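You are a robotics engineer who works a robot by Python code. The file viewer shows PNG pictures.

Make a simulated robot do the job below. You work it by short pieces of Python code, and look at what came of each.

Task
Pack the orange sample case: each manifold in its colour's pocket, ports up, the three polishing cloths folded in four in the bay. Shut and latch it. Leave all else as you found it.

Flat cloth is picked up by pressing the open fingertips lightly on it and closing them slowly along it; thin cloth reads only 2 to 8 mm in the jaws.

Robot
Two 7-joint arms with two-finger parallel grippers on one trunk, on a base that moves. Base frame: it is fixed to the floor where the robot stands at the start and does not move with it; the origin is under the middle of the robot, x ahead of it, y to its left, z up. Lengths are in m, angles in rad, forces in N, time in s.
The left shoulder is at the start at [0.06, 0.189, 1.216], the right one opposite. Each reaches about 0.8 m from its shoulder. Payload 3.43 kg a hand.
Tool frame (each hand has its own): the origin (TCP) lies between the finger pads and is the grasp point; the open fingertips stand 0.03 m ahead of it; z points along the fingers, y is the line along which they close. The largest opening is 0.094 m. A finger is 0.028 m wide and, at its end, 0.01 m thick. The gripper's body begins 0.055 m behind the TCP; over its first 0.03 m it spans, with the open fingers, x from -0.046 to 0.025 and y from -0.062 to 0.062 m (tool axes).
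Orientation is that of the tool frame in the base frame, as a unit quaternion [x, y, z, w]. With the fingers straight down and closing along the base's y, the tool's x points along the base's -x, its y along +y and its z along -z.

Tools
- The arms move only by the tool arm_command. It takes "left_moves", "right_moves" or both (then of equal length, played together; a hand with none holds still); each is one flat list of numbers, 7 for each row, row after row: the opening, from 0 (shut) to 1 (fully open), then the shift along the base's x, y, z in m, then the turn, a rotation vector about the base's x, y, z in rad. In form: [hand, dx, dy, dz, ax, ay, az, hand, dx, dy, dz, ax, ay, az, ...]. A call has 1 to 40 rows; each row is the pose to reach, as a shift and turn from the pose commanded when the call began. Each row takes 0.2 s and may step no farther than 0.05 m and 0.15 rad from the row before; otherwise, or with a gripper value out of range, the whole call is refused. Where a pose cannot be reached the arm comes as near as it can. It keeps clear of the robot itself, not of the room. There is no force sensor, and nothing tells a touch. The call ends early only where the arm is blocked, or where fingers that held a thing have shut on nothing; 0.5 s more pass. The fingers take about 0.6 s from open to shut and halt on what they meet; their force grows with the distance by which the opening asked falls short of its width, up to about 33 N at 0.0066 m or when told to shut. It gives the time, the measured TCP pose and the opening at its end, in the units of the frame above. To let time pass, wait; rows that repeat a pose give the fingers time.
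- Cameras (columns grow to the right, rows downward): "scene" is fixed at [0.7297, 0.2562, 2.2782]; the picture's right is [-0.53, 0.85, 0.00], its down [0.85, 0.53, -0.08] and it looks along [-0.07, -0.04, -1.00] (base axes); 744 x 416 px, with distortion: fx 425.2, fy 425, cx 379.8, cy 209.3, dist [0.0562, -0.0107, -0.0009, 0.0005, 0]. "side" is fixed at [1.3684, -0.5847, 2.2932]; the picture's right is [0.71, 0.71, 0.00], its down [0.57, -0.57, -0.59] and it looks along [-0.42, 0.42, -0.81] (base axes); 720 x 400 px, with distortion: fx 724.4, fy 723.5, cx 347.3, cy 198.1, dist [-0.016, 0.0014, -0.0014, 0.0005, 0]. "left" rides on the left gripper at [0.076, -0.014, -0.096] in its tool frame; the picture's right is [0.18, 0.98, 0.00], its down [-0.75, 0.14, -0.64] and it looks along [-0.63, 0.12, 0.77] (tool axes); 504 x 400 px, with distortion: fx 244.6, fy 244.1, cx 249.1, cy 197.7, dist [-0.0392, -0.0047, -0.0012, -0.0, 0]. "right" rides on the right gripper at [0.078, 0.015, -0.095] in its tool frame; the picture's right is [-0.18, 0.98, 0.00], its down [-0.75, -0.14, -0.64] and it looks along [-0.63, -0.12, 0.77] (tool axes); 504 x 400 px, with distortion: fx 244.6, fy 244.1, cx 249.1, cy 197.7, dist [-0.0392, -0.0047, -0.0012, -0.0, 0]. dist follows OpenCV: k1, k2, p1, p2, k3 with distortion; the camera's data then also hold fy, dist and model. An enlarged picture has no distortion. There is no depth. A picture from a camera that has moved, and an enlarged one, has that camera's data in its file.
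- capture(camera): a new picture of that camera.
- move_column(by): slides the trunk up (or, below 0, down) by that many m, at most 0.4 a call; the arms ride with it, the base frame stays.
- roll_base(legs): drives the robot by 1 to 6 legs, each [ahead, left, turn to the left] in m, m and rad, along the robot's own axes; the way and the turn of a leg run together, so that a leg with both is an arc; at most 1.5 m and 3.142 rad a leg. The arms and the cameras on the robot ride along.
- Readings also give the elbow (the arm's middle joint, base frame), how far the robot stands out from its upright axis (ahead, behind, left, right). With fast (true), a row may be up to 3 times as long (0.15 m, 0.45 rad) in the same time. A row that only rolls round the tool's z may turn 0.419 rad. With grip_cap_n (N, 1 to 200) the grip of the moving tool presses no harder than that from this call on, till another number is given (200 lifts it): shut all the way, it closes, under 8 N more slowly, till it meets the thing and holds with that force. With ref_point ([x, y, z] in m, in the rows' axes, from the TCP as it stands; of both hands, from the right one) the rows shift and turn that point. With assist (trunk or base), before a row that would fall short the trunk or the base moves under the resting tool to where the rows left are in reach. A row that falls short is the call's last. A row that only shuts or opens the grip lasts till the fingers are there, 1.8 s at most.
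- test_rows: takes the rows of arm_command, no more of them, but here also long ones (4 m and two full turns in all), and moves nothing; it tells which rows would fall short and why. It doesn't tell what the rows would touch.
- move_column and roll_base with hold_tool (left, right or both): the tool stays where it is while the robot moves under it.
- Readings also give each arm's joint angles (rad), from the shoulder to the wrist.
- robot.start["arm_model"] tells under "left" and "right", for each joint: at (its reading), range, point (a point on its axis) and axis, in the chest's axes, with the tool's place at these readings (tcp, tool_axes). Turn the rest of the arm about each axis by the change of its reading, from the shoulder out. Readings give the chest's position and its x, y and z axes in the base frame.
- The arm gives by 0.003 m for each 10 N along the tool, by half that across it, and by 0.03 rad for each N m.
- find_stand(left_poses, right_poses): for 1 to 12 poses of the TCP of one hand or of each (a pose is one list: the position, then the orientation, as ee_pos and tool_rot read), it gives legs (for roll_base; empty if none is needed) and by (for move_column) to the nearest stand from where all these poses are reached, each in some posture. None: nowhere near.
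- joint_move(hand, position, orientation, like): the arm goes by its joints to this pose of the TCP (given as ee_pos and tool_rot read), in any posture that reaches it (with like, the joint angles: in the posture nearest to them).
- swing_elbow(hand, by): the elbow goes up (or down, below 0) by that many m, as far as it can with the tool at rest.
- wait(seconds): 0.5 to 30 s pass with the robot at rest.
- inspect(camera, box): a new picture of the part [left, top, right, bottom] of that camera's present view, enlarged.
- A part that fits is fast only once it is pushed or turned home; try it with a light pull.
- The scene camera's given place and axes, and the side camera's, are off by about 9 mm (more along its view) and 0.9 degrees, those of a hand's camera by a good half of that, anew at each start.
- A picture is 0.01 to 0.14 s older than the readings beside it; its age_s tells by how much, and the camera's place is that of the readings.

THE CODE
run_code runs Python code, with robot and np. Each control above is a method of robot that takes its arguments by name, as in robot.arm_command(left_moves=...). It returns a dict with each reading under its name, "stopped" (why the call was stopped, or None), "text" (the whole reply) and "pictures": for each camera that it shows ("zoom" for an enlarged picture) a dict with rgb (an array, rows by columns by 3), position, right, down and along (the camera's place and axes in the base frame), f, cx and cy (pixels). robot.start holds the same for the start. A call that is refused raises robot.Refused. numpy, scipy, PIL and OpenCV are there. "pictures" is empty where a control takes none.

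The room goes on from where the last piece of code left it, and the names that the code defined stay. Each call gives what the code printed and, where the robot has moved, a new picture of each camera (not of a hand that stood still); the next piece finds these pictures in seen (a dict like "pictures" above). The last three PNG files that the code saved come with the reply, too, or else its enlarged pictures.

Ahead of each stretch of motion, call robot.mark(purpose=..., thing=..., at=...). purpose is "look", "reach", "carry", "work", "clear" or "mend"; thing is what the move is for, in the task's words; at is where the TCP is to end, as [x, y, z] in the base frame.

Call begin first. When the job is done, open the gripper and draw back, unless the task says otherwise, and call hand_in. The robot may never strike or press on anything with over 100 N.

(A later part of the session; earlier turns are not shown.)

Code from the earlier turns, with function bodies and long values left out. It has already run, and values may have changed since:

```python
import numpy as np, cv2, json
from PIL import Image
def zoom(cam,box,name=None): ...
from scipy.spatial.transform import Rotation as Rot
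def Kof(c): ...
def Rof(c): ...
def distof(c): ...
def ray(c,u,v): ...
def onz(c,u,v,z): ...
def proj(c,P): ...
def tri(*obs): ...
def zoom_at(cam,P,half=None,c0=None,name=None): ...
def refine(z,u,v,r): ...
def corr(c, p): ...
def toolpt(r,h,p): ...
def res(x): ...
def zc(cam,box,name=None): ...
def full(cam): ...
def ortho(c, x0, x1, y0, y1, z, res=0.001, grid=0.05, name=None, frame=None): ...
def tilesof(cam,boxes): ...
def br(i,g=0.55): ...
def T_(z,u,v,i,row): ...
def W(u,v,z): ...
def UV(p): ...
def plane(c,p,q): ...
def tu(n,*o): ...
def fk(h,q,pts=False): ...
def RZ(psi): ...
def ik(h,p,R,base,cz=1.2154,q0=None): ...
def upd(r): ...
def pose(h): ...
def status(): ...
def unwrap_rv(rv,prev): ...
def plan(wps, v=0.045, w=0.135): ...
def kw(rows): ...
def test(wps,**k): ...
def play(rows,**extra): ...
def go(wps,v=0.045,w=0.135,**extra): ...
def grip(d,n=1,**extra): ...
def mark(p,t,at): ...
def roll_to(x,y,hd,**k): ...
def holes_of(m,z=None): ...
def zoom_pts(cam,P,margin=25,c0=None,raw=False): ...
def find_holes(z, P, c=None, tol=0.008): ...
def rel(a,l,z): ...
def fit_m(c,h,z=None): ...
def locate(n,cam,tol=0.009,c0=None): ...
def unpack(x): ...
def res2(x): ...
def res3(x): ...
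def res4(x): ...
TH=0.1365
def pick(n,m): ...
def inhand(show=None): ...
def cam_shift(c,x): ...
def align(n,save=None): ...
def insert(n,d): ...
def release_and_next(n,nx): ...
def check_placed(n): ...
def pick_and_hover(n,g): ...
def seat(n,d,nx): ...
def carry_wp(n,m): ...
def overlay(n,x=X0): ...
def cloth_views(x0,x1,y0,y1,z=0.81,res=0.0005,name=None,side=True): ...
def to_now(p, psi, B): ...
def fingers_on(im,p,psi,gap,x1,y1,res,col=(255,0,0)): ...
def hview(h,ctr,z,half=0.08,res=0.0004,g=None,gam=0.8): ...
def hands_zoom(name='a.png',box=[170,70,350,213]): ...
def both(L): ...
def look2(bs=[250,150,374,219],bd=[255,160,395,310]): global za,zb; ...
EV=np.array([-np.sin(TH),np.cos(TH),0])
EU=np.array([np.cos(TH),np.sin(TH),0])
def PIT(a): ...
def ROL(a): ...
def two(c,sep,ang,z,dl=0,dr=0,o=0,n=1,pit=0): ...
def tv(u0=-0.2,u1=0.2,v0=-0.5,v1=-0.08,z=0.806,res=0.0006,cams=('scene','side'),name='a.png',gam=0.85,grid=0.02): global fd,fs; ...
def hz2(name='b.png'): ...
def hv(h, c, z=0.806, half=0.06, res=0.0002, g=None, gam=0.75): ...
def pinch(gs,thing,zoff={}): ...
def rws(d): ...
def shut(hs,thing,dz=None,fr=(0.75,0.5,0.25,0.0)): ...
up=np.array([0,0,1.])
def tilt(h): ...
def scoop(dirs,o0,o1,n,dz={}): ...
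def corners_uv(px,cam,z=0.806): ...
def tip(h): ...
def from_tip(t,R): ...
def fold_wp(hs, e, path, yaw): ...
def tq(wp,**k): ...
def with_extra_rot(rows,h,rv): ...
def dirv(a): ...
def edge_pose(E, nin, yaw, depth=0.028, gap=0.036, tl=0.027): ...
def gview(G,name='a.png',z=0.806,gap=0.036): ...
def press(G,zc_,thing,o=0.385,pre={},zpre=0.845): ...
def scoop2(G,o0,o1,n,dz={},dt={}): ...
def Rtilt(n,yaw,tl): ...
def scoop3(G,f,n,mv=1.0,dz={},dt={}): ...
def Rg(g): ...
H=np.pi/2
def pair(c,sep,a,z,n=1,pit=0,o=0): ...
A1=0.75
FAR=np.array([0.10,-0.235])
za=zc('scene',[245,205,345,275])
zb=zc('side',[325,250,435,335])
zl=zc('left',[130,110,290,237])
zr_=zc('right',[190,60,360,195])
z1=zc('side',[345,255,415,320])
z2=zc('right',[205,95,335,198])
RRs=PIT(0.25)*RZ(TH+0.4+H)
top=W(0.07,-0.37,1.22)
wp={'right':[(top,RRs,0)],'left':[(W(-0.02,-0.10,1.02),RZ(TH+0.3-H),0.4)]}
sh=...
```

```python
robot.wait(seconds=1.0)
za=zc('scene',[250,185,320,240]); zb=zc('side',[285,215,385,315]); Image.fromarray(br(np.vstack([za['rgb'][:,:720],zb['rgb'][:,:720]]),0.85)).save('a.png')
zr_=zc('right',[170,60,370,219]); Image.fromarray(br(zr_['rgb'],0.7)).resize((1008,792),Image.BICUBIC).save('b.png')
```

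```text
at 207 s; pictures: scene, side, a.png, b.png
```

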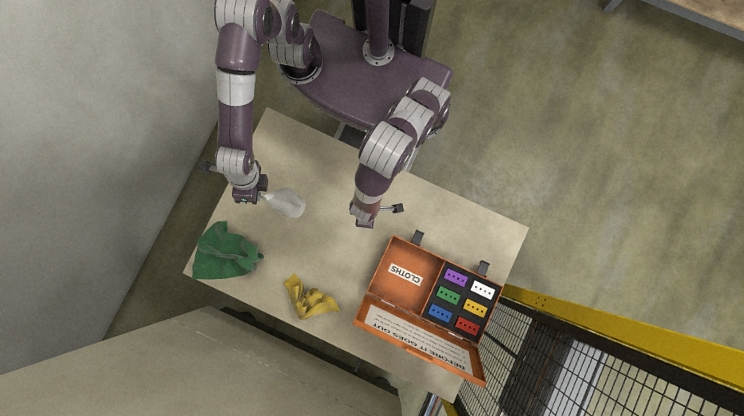

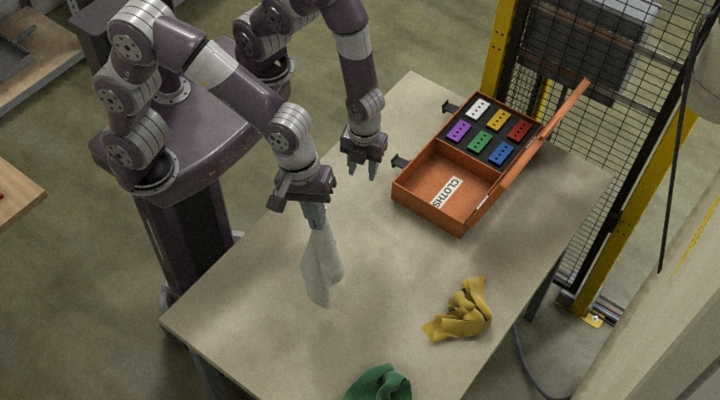

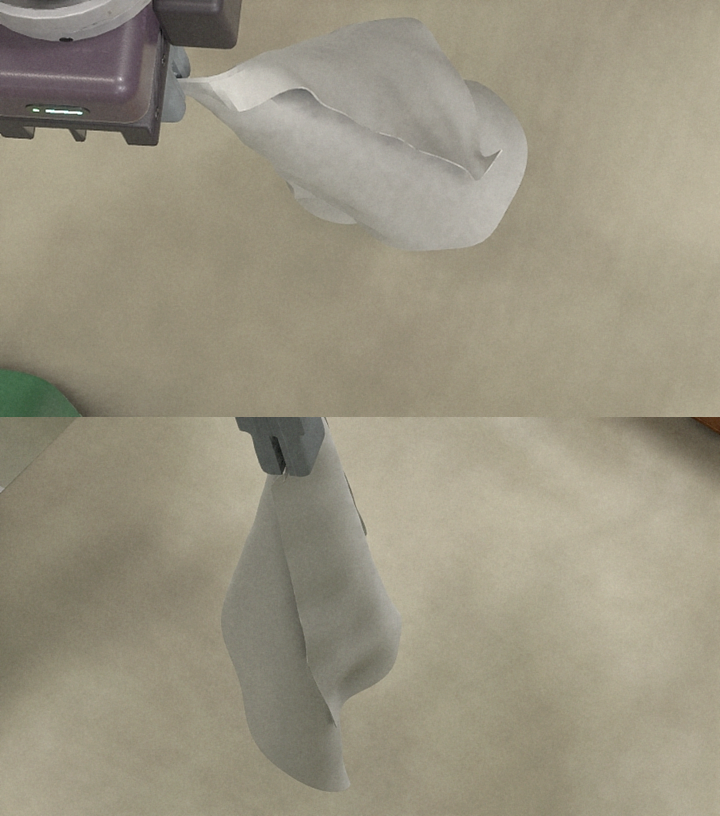

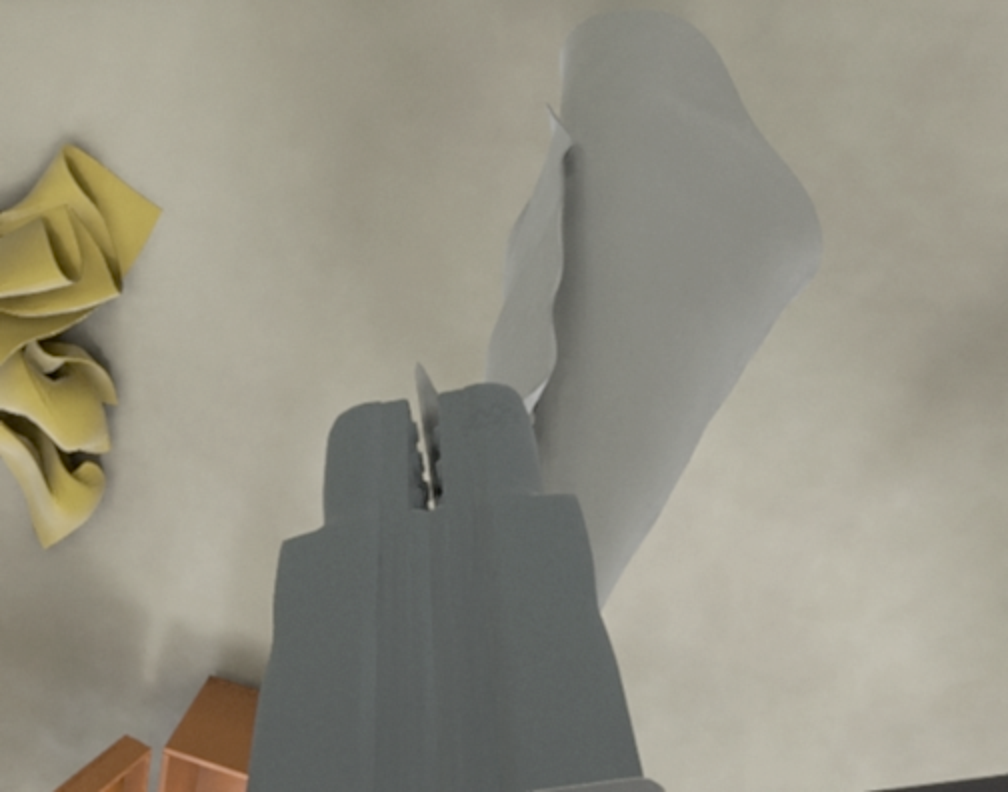

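```python
for z in (0.92,0.94,0.96): print(UV(onz(za,499,151,z)),UV(onz(za,477,180,z+0.015)))
print('tip',UV(tip('right'))); tu('other',(zb,337,725-417),(zr_,548/2,103/2))
K=onz(za,490,165,0.945)
def RSIDE(t,yaw=0): return Rot.from_rotvec([0,0,yaw])*ROL(-t)*RZ(TH-H)   # left hand, fingers leaning to the right
for t_ in (0.7,0.9,1.1,1.3):
    R=RSIDE(t_); zt=R.apply([0,0,1]); p=K-zt*0.10; print(t_,UV(p),end=' ')
    tq({'left':[(p,R,0.5),(K-zt*0.015,R,0.5)]})
```

```text
[ 0.0402 -0.3084  0.92  ] [ 0.0553 -0.3082  0.935 ]
[ 0.0404 -0.3042  0.94  ] [ 0.0553 -0.304   0.955 ]
[ 0.0406 -0.2999  0.96  ] [ 0.0553 -0.2997  0.975 ]
tip [ 0.0776 -0.3703  1.1908]
other [ 0.1001 -0.3756  0.9637] [0.0006, 0.0006]
0.7 [ 0.0474 -0.2395  1.0215] 12 every row is in reach
0.9 [ 0.0474 -0.2256  1.0072] 15 every row is in reach
1.1 [ 0.0474 -0.2148  0.9904] 17 left hand would fall short: row 9, 10, 11, 12, 13, 14, 15, 16, 17 (row 9: joint 6 at its end (1 is at the shoulder); short by 0.006 m and 0.035 rad; another posture of the arm reaches the last pose; with assist the robot looks for a place from which the rows are in reach)
1.3 [ 0.0474 -0.2076  0.9717] 20 left hand would fall short: row 9, 10, 11, 12, 13, 14, 15, 16, 17, 18, 19, 20 (row 9: joint 6 at its end (1 is at the shoulder); short by 0.007 m and 0.07 rad; another posture of the arm reaches the last pose; with assist the robot looks for a place from which the rows are in reach)
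at 207 s; pictures: scene, side
```

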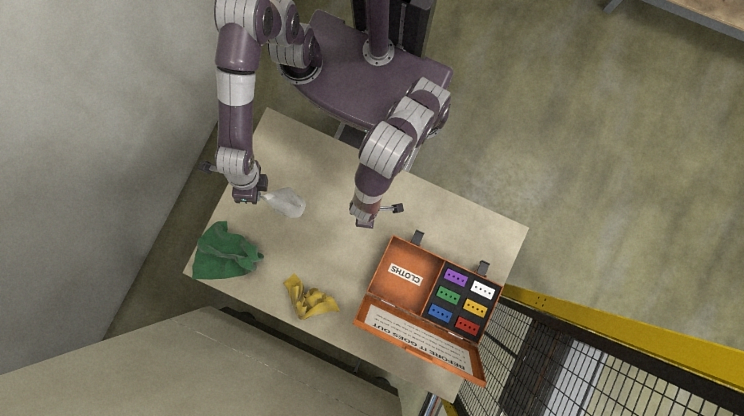

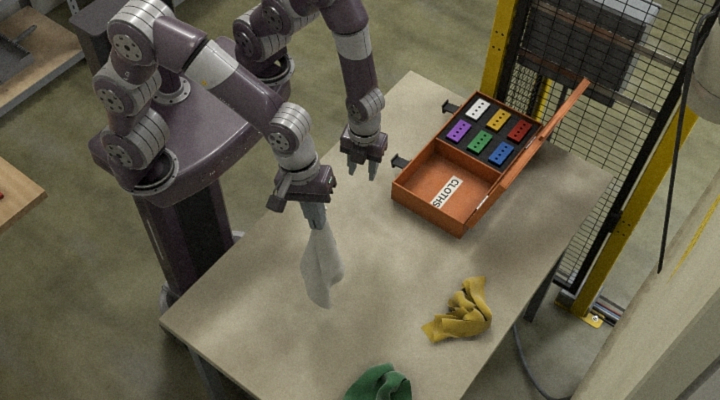

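```python
RS=RSIDE(0.88); p=K+0.085*EV+0.035*up
wp={'left':[(p,RS,0.5)]}
if tq(wp):
    mark('reach','white polishing cloth',p); go(wp); status()
    za=zc('scene',[250,185,320,240]); zl=zc('left',[150,70,360,237]); zb=zc('side',[285,215,385,315])
    Image.fromarray(br(np.vstack([za['rgb'][:,:720],zb['rgb'][:,:720]]),0.85)).save('a.png'); Image.fromarray(br(zl['rgb'],0.7)).resize((1008,792),Image.BICUBIC).save('b.png')
```

```text
7 every row is in reach
left [0.7486 0.0528 0.9795] uv [ 0.0476 -0.2189  0.9795] rot [-0.6278 -0.7175 -1.3319] gap 0.0474 q [0.014, 1.049, -0.082, 1.997, 1.403, 0.897, -2.911]
right [ 0.7907 -0.0938  1.2203] uv [ 0.0693 -0.3699  1.2203] rot [-0.238  -0.1821  2.0934] gap 0.0022 q [-0.216, 0.161, 0.084, 1.88, -0.08, 0.777, -1.693]
t 209.3 base [0.3251, -0.0468, 0.145] chest [0.3302, -0.0449, 1.2297] stopped None
at 209 s; pictures: scene, left, side, a.png, b.png
```

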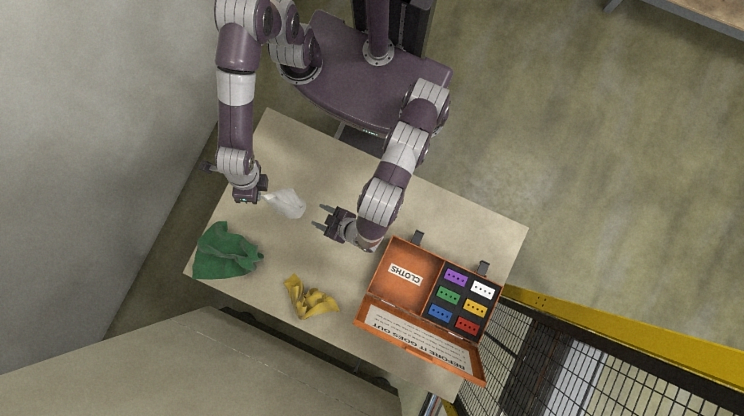

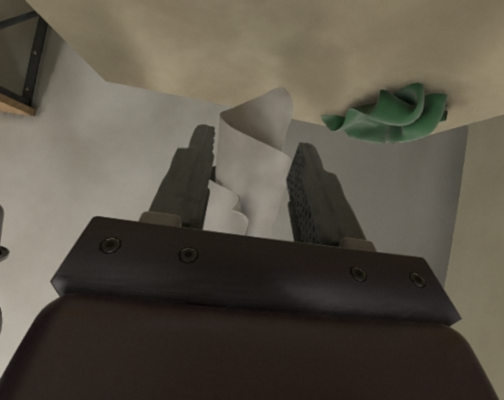

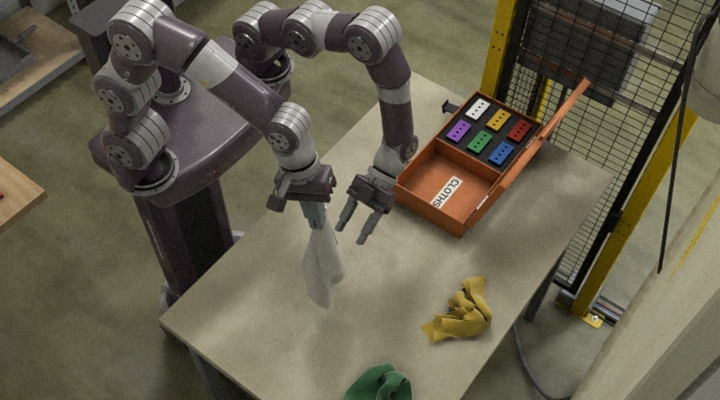

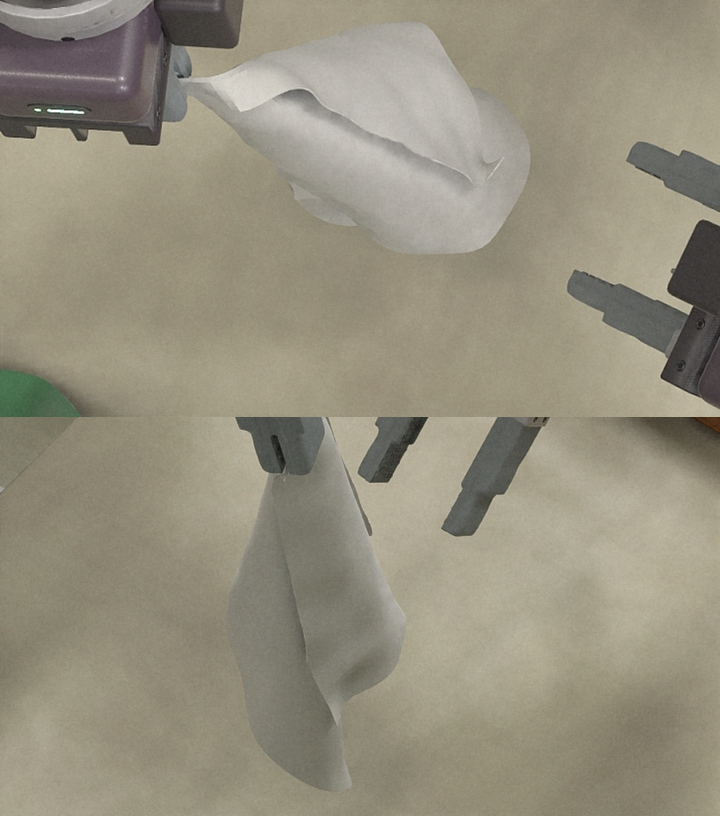

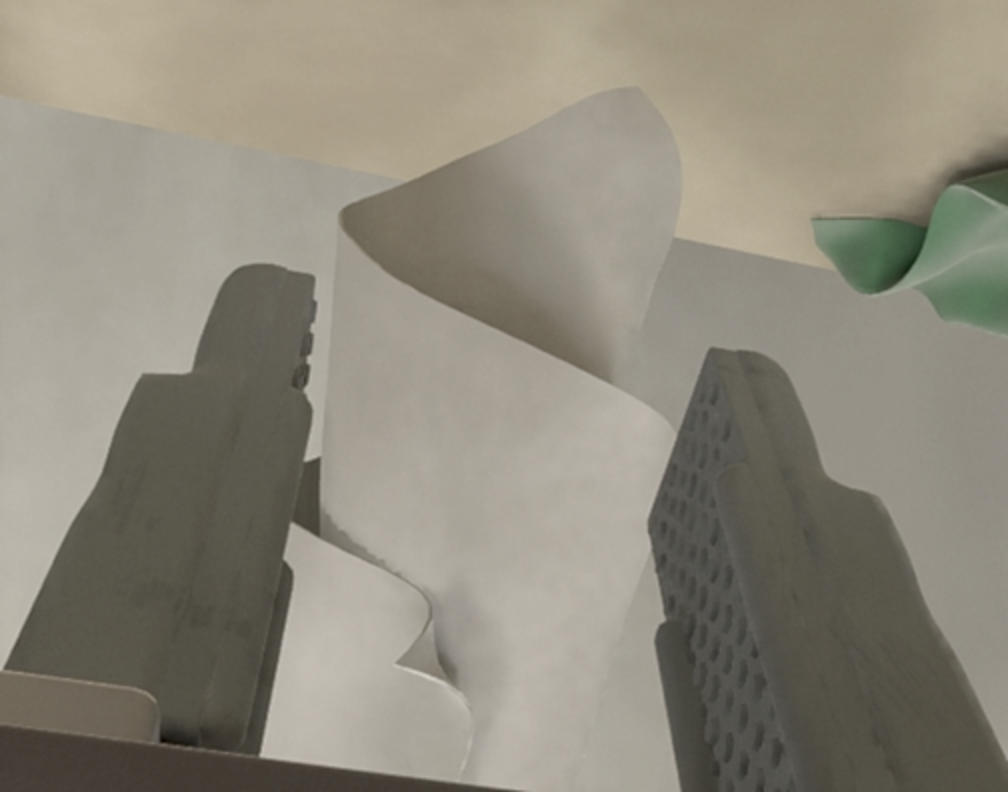

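```python
tu('tip',(za,503,158),(zl,396/2,665/2)); tu('bend',(za,482,186),(zl,467/2,705/2)); tu('edge2',(za,481,150),(zl,428/2,598/2)); tu('edge2b',(za,466,92),(zl,292/2,521/2))
tu('edge1',(za,450,163),(zl,462/2,780/2)); tu('cone far',(za,490,245),(zl,672/2,425/2)); tu('cone low near',(za,490,90),(zl,340/2,213/2)); tu('bottom',(zb,351,787-417),(zl,640/2,88/2))
for i in range(3):
    z=zc('scene',[280,190,320,220]); print(z.get('age_s'), end=' ')
Image.fromarray(br(z['rgb'],0.9)).save('a.png'); z=zc('left',[195,150,285,221]); Image.fromarray(br(z['rgb'],0.7)).resize((1008,792),Image.BICUBIC).save('b.png')
```

```text
tip [ 0.0428 -0.2895  0.9967] [0.0001, 0.0001]
bend [ 0.0564 -0.2911  1.0019] [0.0003, 0.0003]
edge2 [ 0.0455 -0.3014  0.9844] [0.0019, 0.0019]
edge2b [ 0.0225 -0.3201  0.9733] [0.0021, 0.0021]
edge1 [ 0.0563 -0.3031  1.0169] [0.0026, 0.0026]
cone far [ 0.0807 -0.2875  0.9484] [0.0033, 0.0033]
cone low near [ 0.0193 -0.3256  0.9103] [0.0013, 0.0013]
bottom [ 0.0882 -0.3579  0.8558] [0.0037, 0.0037]
0.058 0.058 0.058
at 209 s; pictures: a.png, b.png
```

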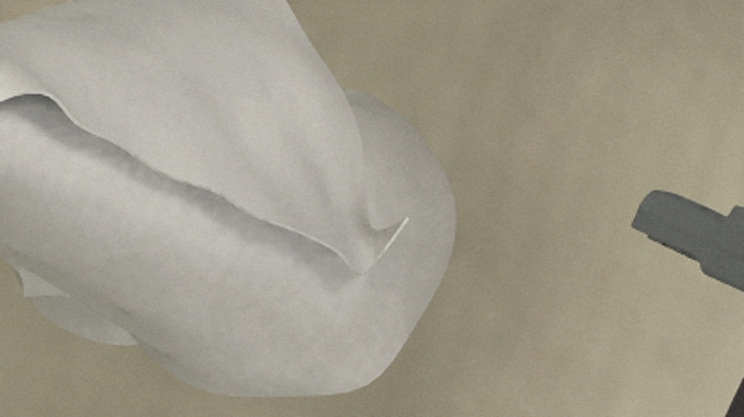

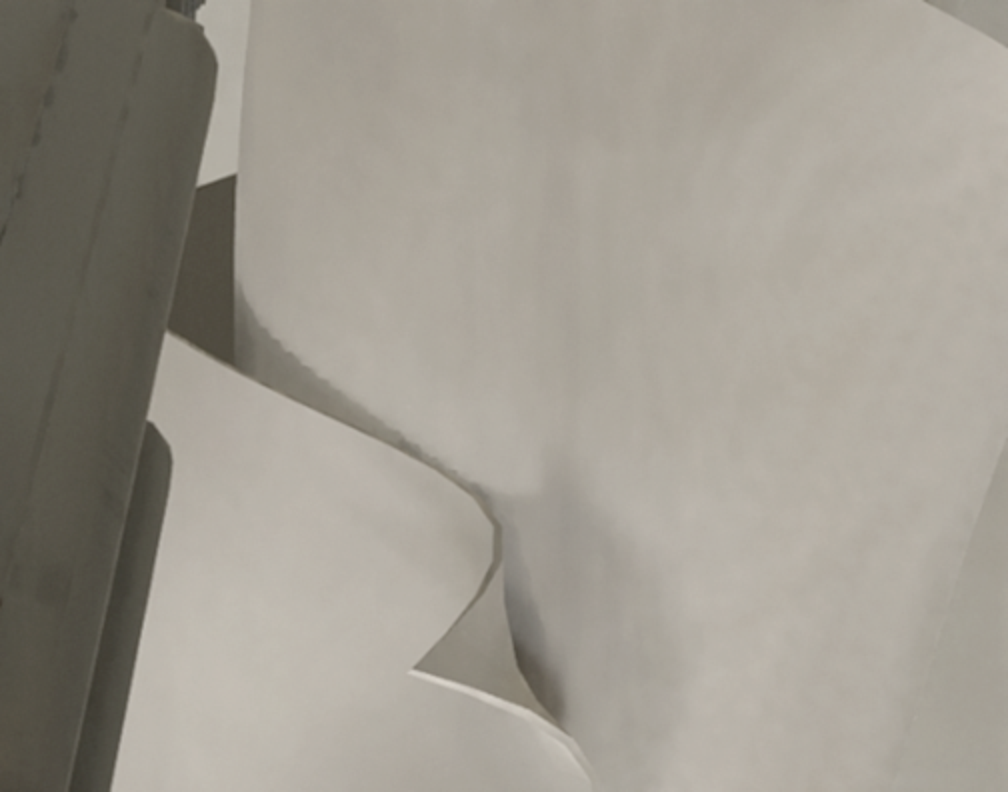

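```python
t0=tip('right'); Rn=PIT(0.25)*RZ(TH+0.4+0.8+H)
wp={'right':[(from_tip(t0+0.02*EU,Rn),Rn,0,9)]}
if tq(wp):
    mark('work','white polishing cloth',wp['right'][-1][0]); go(wp); upd(robot.wait(seconds=2.0)); status()
    za=zc('scene',[250,180,320,235]); zl=zc('left',[130,90,340,257]); zb=zc('side',[285,215,385,315])
    Image.fromarray(br(np.vstack([za['rgb'][:,:720],zb['rgb'][:,:720]]),0.85)).save('a.png'); Image.fromarray(br(zl['rgb'],0.7)).resize((1008,792),Image.BICUBIC).save('b.png')
```

```text
9 every row is in reach
left [0.7483 0.0525 0.9796] uv [ 0.0472 -0.2192  0.9796] rot [-0.6278 -0.7175 -1.3319] gap 0.0474 q [0.012, 1.047, -0.082, 1.998, 1.405, 0.897, -2.913]
right [ 0.8101 -0.0909  1.2202] uv [ 0.0889 -0.3697  1.2202] rot [-0.3545 -0.0938  2.8858] gap 0.0022 q [-0.204, 0.216, 0.079, 1.808, -0.073, 0.791, -2.512]
t 213.6 base [0.3251, -0.0468, 0.145] chest [0.3302, -0.045, 1.2297] stopped None
at 214 s; pictures: scene, right, side, a.png, b.png
```

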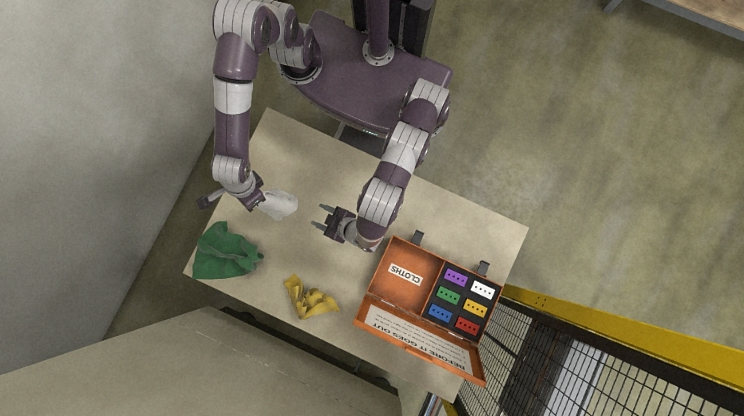

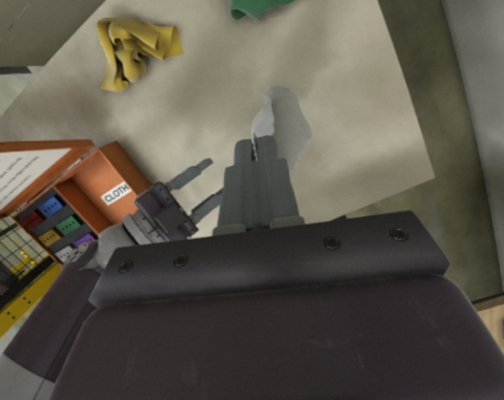

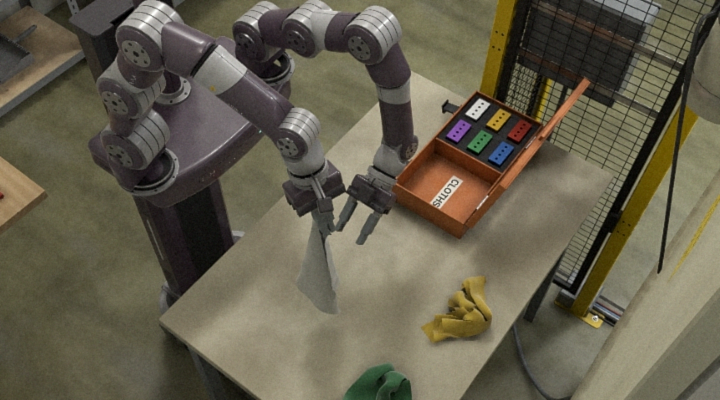

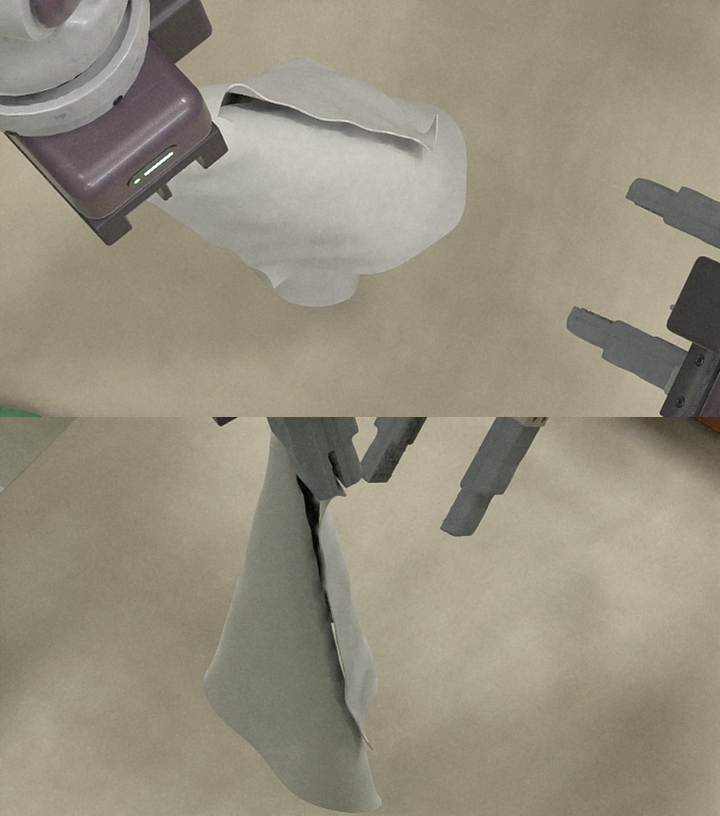

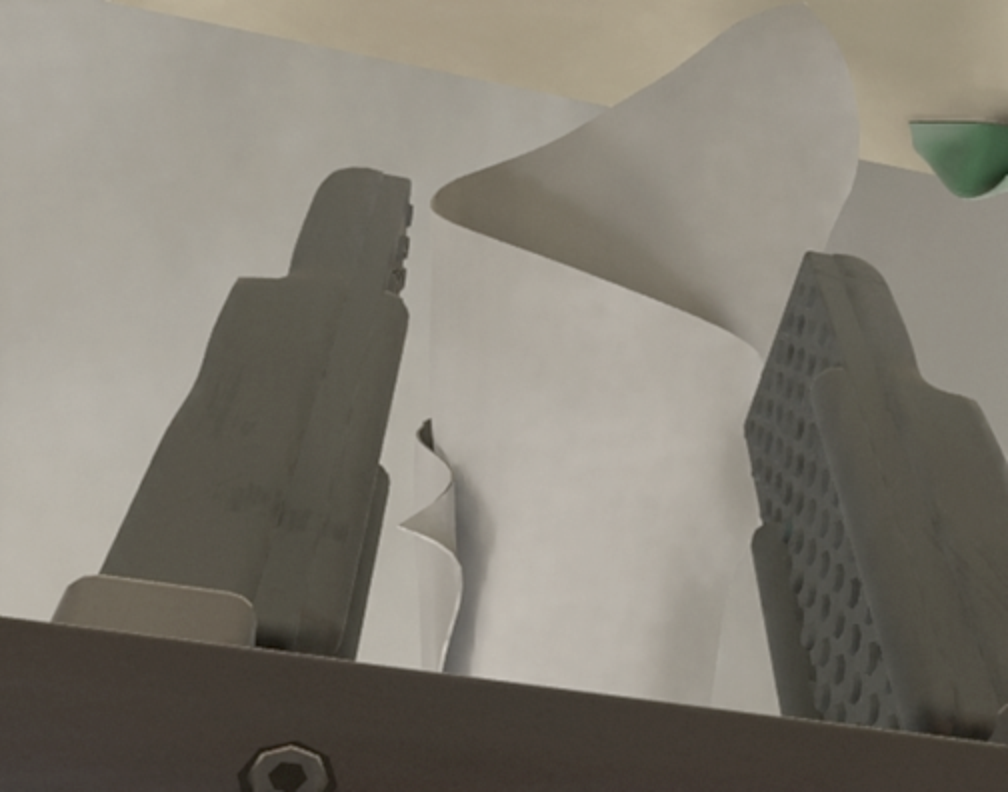

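```python
T_=tu('tip',(za,437,114),(zl,400/2,524/2)); B_=tu('bend',(za,430,150),(zl,461/2,585/2)); tu('e2',(za,420,125),(zl,453/2,478/2)); tu('lobe low',(za,440,105),(zl,432/2,203/2)); tu('cone',(za,450,220),(zl,760/2,355/2))
tipT=W((T_[0]+B_[0])/2+0.001,B_[1]-0.024,B_[2]-0.008); print(UV(tipT))
zt=RS.apply([0,0,1]); wp={'left':[(from_tip(tipT+0.04*EV+0.008*up,RS),RS,0.36),(from_tip(tipT,RS),RS,0.36,4)]}
if tq(wp):
    mark('reach','white polishing cloth',wp['left'][-1][0]); go(wp); status()
    za=zc('scene',[260,180,330,235]); zl=zc('left',[150,70,360,237]); zb=zc('side',[285,215,385,315])
    Image.fromarray(br(np.vstack([za['rgb'][:,:720],zb['rgb'][:,:720]]),0.85)).save('a.png'); Image.fromarray(br(zl['rgb'],0.7)).resize((1008,792),Image.BICUBIC).save('b.png')
```

```text
tip [ 0.0247 -0.3292  0.9926] [0.0005, 0.0005]
bend [ 0.0388 -0.3229  1.0027] [0.0001, 0.0001]
e2 [ 0.0327 -0.3361  0.9816] [0.0018, 0.0018]
lobe low [ 0.0199 -0.3466  0.9225] [0.0014, 0.0014]
cone [ 0.0746 -0.3105  0.9506] [0.0143, 0.0143]
[ 0.0327 -0.3469  0.9947]
6 every row is in reach
left [ 0.7485 -0.0534  1.0138] uv [ 0.033  -0.3241  1.0138] rot [-0.6236 -0.7223 -1.3347] gap 0.0334 q [-0.276, 0.934, -0.068, 2.042, 1.642, 0.838, -2.845]
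right [ 0.8101 -0.0914  1.2202] uv [ 0.0889 -0.3702  1.2202] rot [-0.3571 -0.0937  2.8835] gap 0.0022 q [-0.202, 0.216, 0.079, 1.806, -0.073, 0.791, -2.512]
t 215.7 base [0.3251, -0.0468, 0.145] chest [0.3301, -0.0455, 1.2297] stopped None
at 216 s; pictures: scene, left, side, a.png, b.png
```

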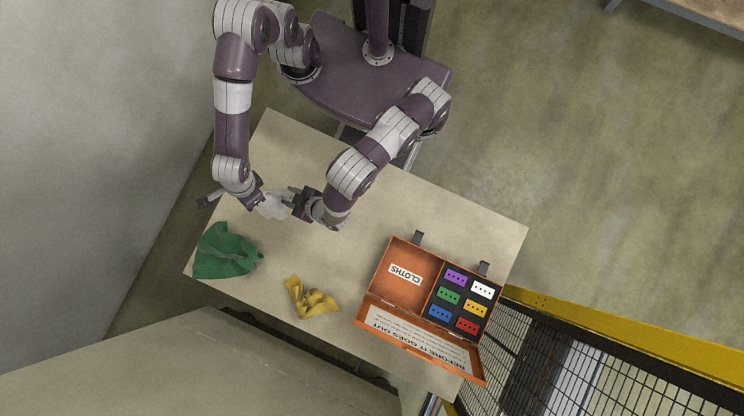

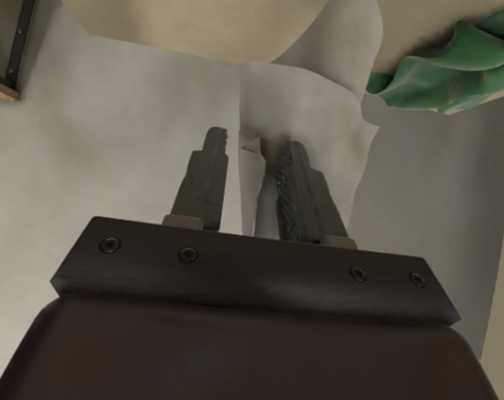

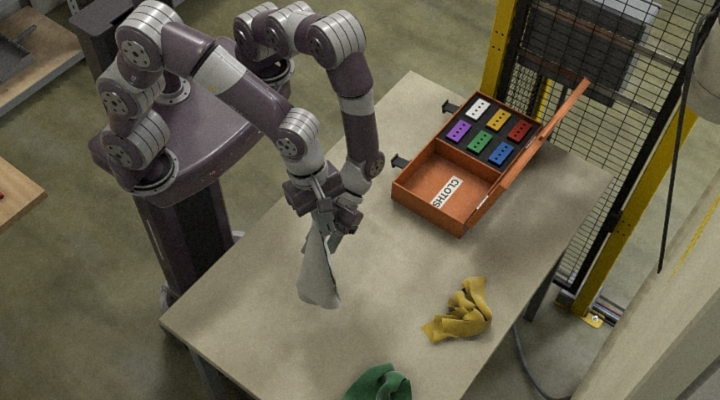

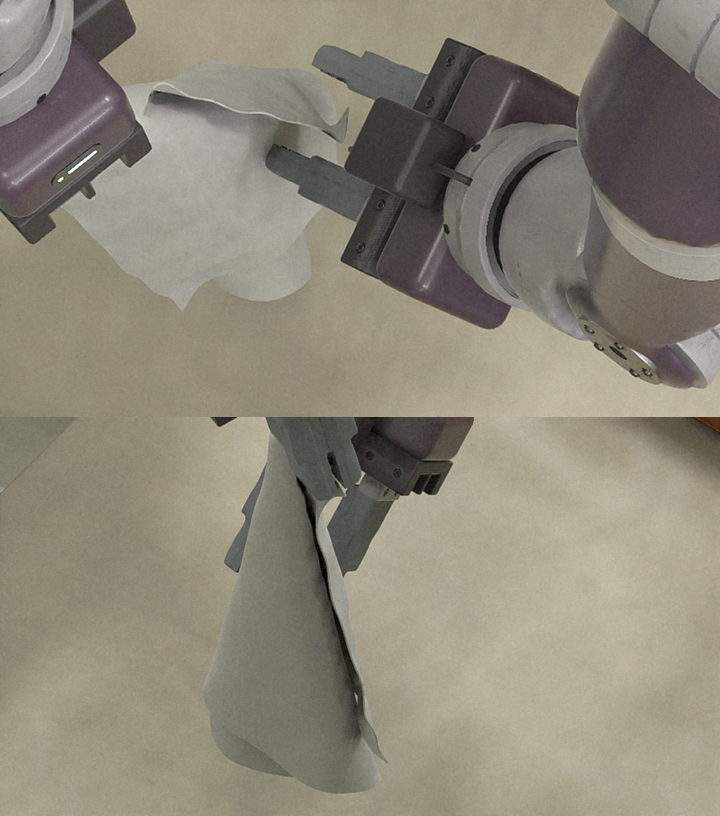

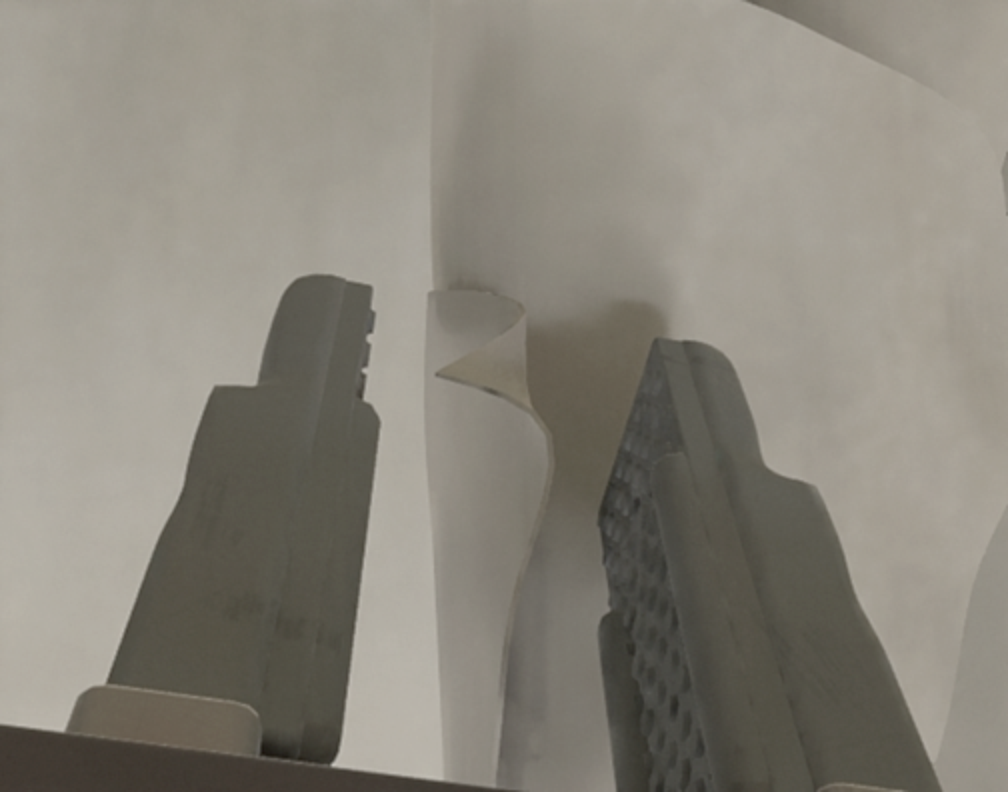

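```python
p,R=pose('left')
for o in [((za,347,107),(zl,436/2,374/2)),((za,338,141),(zl,550/2,440/2)),((za,290,118),(zl,505/2,660/2))]:
    q,e=tri(*o); print(R.inv().apply(q-p),e)
```

```text
[ 0.0089 -0.0094  0.0229] [0.0004, 0.0004]
[0.0069 0.0048 0.0156] [0.0004, 0.0004]
[-0.0233  0.0054  0.0095] [0.0, 0.0]
at 216 s; pictures: none, as the robot has not moved
```

```python
zt=R.apply([0,0,1]); d=0.007*zt+R.apply([0.002,0,0])
mark('work','white polishing cloth',p+d)
r=play({'left':np.array([[0.33,*d,0,0,0],[0.2,*d,0,0,0],[0.0,*(d*1.1),0,0,0],[0.0,*(d*1.1),0,0,0]])}); status()
za=zc('scene',[260,180,330,235]); zl=zc('left',[150,70,360,237])
Image.fromarray(br(za['rgb'],0.85)).save('a.png'); Image.fromarray(br(zl['rgb'],0.7)).resize((1008,792),Image.BICUBIC).save('b.png')
```

```text
left [ 0.7491 -0.0576  1.0078] uv [ 0.033  -0.3284  1.0078] rot [-0.6256 -0.7197 -1.3319] gap 0.0058 q [-0.286, 0.951, -0.063, 2.026, 1.658, 0.836, -2.85]
right [ 0.8102 -0.0914  1.2201] uv [ 0.089  -0.3702  1.2201] rot [-0.3571 -0.0937  2.8835] gap 0.0022 q [-0.202, 0.216, 0.079, 1.806, -0.073, 0.791, -2.512]
t 217.0 base [0.3251, -0.0468, 0.145] chest [0.3302, -0.0456, 1.2297] stopped None
at 217 s; pictures: scene, left, side, a.png, b.png
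```

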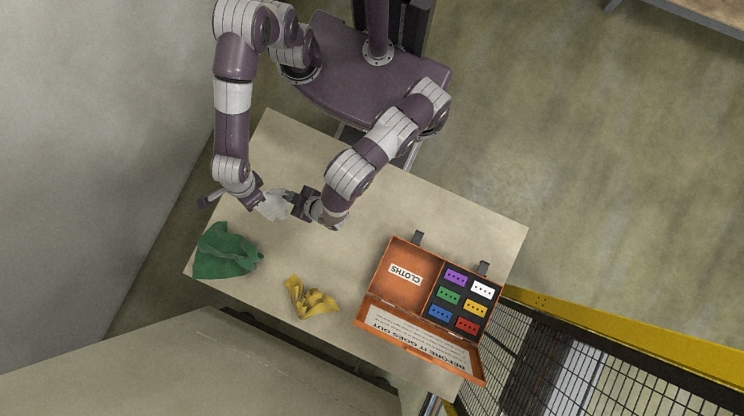

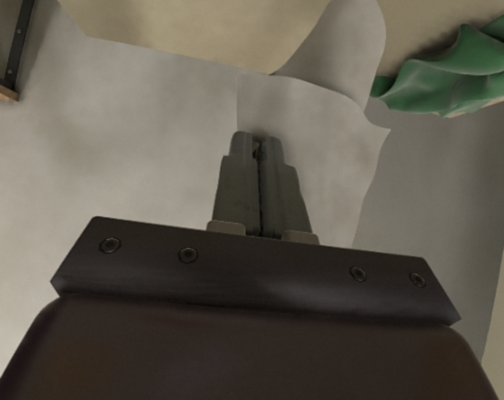

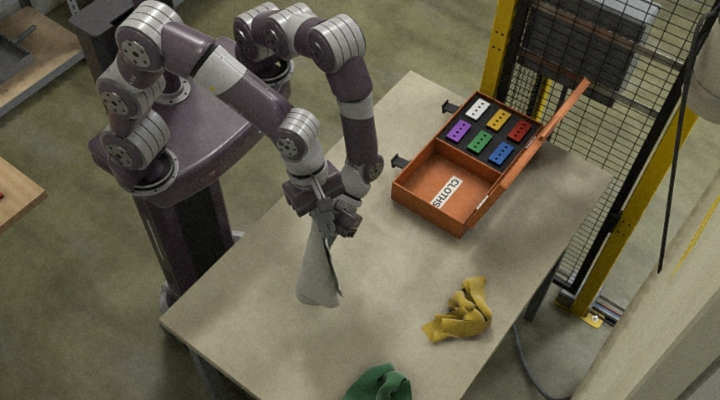

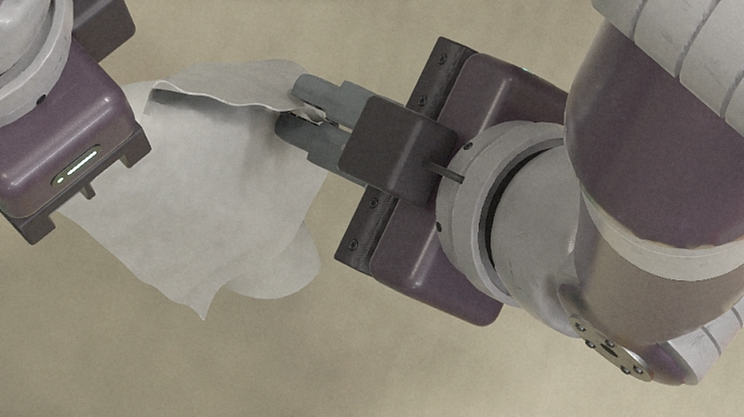

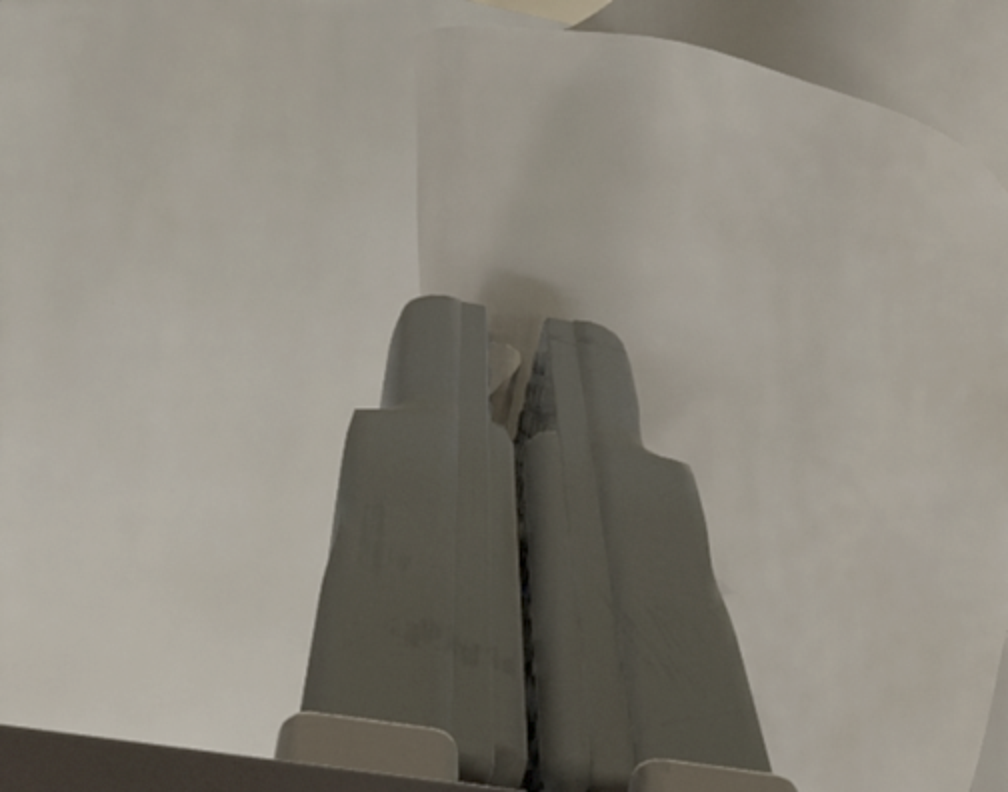

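```python
upd(robot.wait(seconds=0.5)); status()
zl=zc('left',[150,70,360,237]); Image.fromarray(br(zl['rgb'],0.7)).resize((1008,792),Image.BICUBIC).save('b.png')
```

```text
left [ 0.7491 -0.0575  1.0079] uv [ 0.033  -0.3283  1.0079] rot [-0.6256 -0.7197 -1.3319] gap 0.0058 q [-0.286, 0.951, -0.063, 2.026, 1.658, 0.836, -2.85]
right [ 0.8102 -0.0914  1.2201] uv [ 0.089  -0.3702  1.2201] rot [-0.3571 -0.0937  2.8835] gap 0.0022 q [-0.204, 0.216, 0.079, 1.806, -0.073, 0.791, -2.512]
t 217.8 base [0.3251, -0.0468, 0.145] chest [0.3302, -0.0455, 1.2297] stopped None
at 218 s; pictures: scene, side, b.png
```

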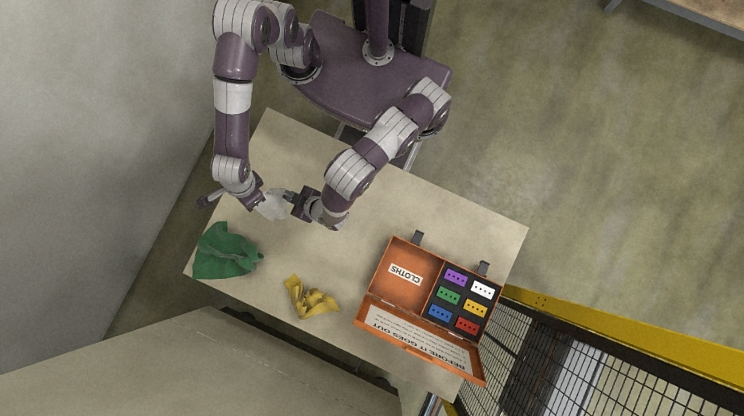

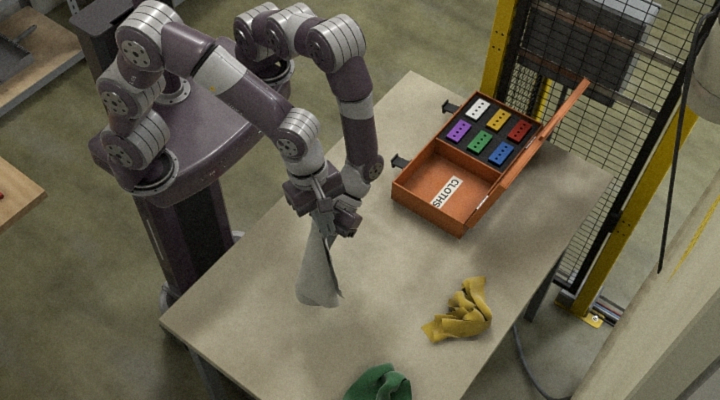

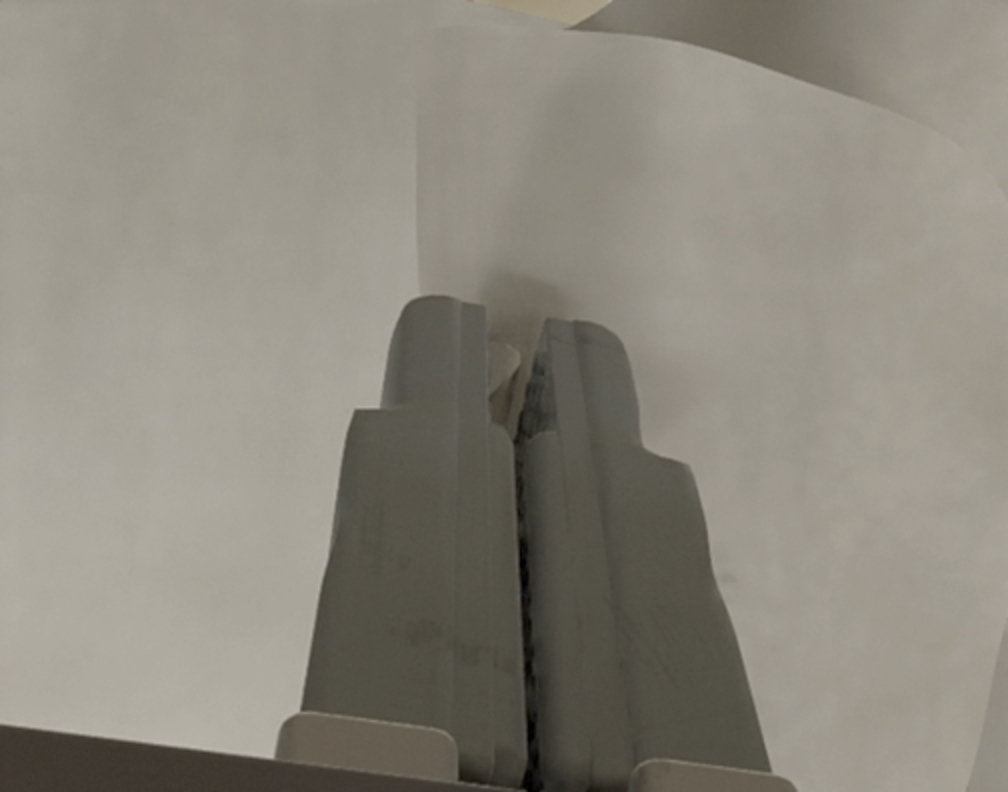

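```python
from scipy.spatial.transform import Slerp
def spread_wp(c,sep,a,z,pit,steps=4):
    l,r_=pair(c,sep,a,z,pit=pit); tl0,tr0=tip('left'),tip('right'); tl1=l[0]+l[1].apply([0,0,.03]); tr1=r_[0]+r_[1].apply([0,0,.03])
    d0,d1=tl0-tr0,tl1-tr1; L=[]
    sl=Slerp([0,1],Rot.concatenate([pose('left')[1],l[1]])); sr=Slerp([0,1],Rot.concatenate([pose('right')[1],r_[1]]))
    for s in np.linspace(0,1,steps+1)[1:]:
        d=(1-s)*d0+s*d1; d*=((1-s)*np.linalg.norm(d0)+s*np.linalg.norm(d1))/np.linalg.norm(d); m=(1-s)*(tl0+tr0)/2+s*(tl1+tr1)/2
        L.append(((from_tip(m+d/2,sl(s)),sl(s),0,2),(from_tip(m-d/2,sr(s)),sr(s),0,2)))
    return both(L)
wp=spread_wp(FAR,0.222,A1,1.115,0.17)
if tq(wp):
    mark('work','white polishing cloth',wp['left'][-1][0]); go(wp); status()
    look2([250,180,400,264],[280,170,460,340]); hands_zoom('b.png',[110,20,400,250])
```

```text
12 every row is in reach
left [0.7164 0.1147 1.1145] uv [ 0.0241 -0.1532  1.1145] rot [ 0.0817 -0.1573 -0.6843] gap 0.0056 q [-0.272, 0.464, -0.248, 2.32, -0.108, 0.44, -0.464]
right [ 0.8882 -0.0262  1.1146] uv [ 0.1751 -0.3162  1.1146] rot [-0.1959 -0.0993  2.4553] gap 0.0022 q [-0.267, 0.681, 0.091, 1.405, -0.065, 0.803, -2.007]
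t 220.7 base [0.3251, -0.0468, 0.145] chest [0.3301, -0.0451, 1.2297] stopped None
at 221 s; pictures: scene, right, left, side, a.png, b.png
```

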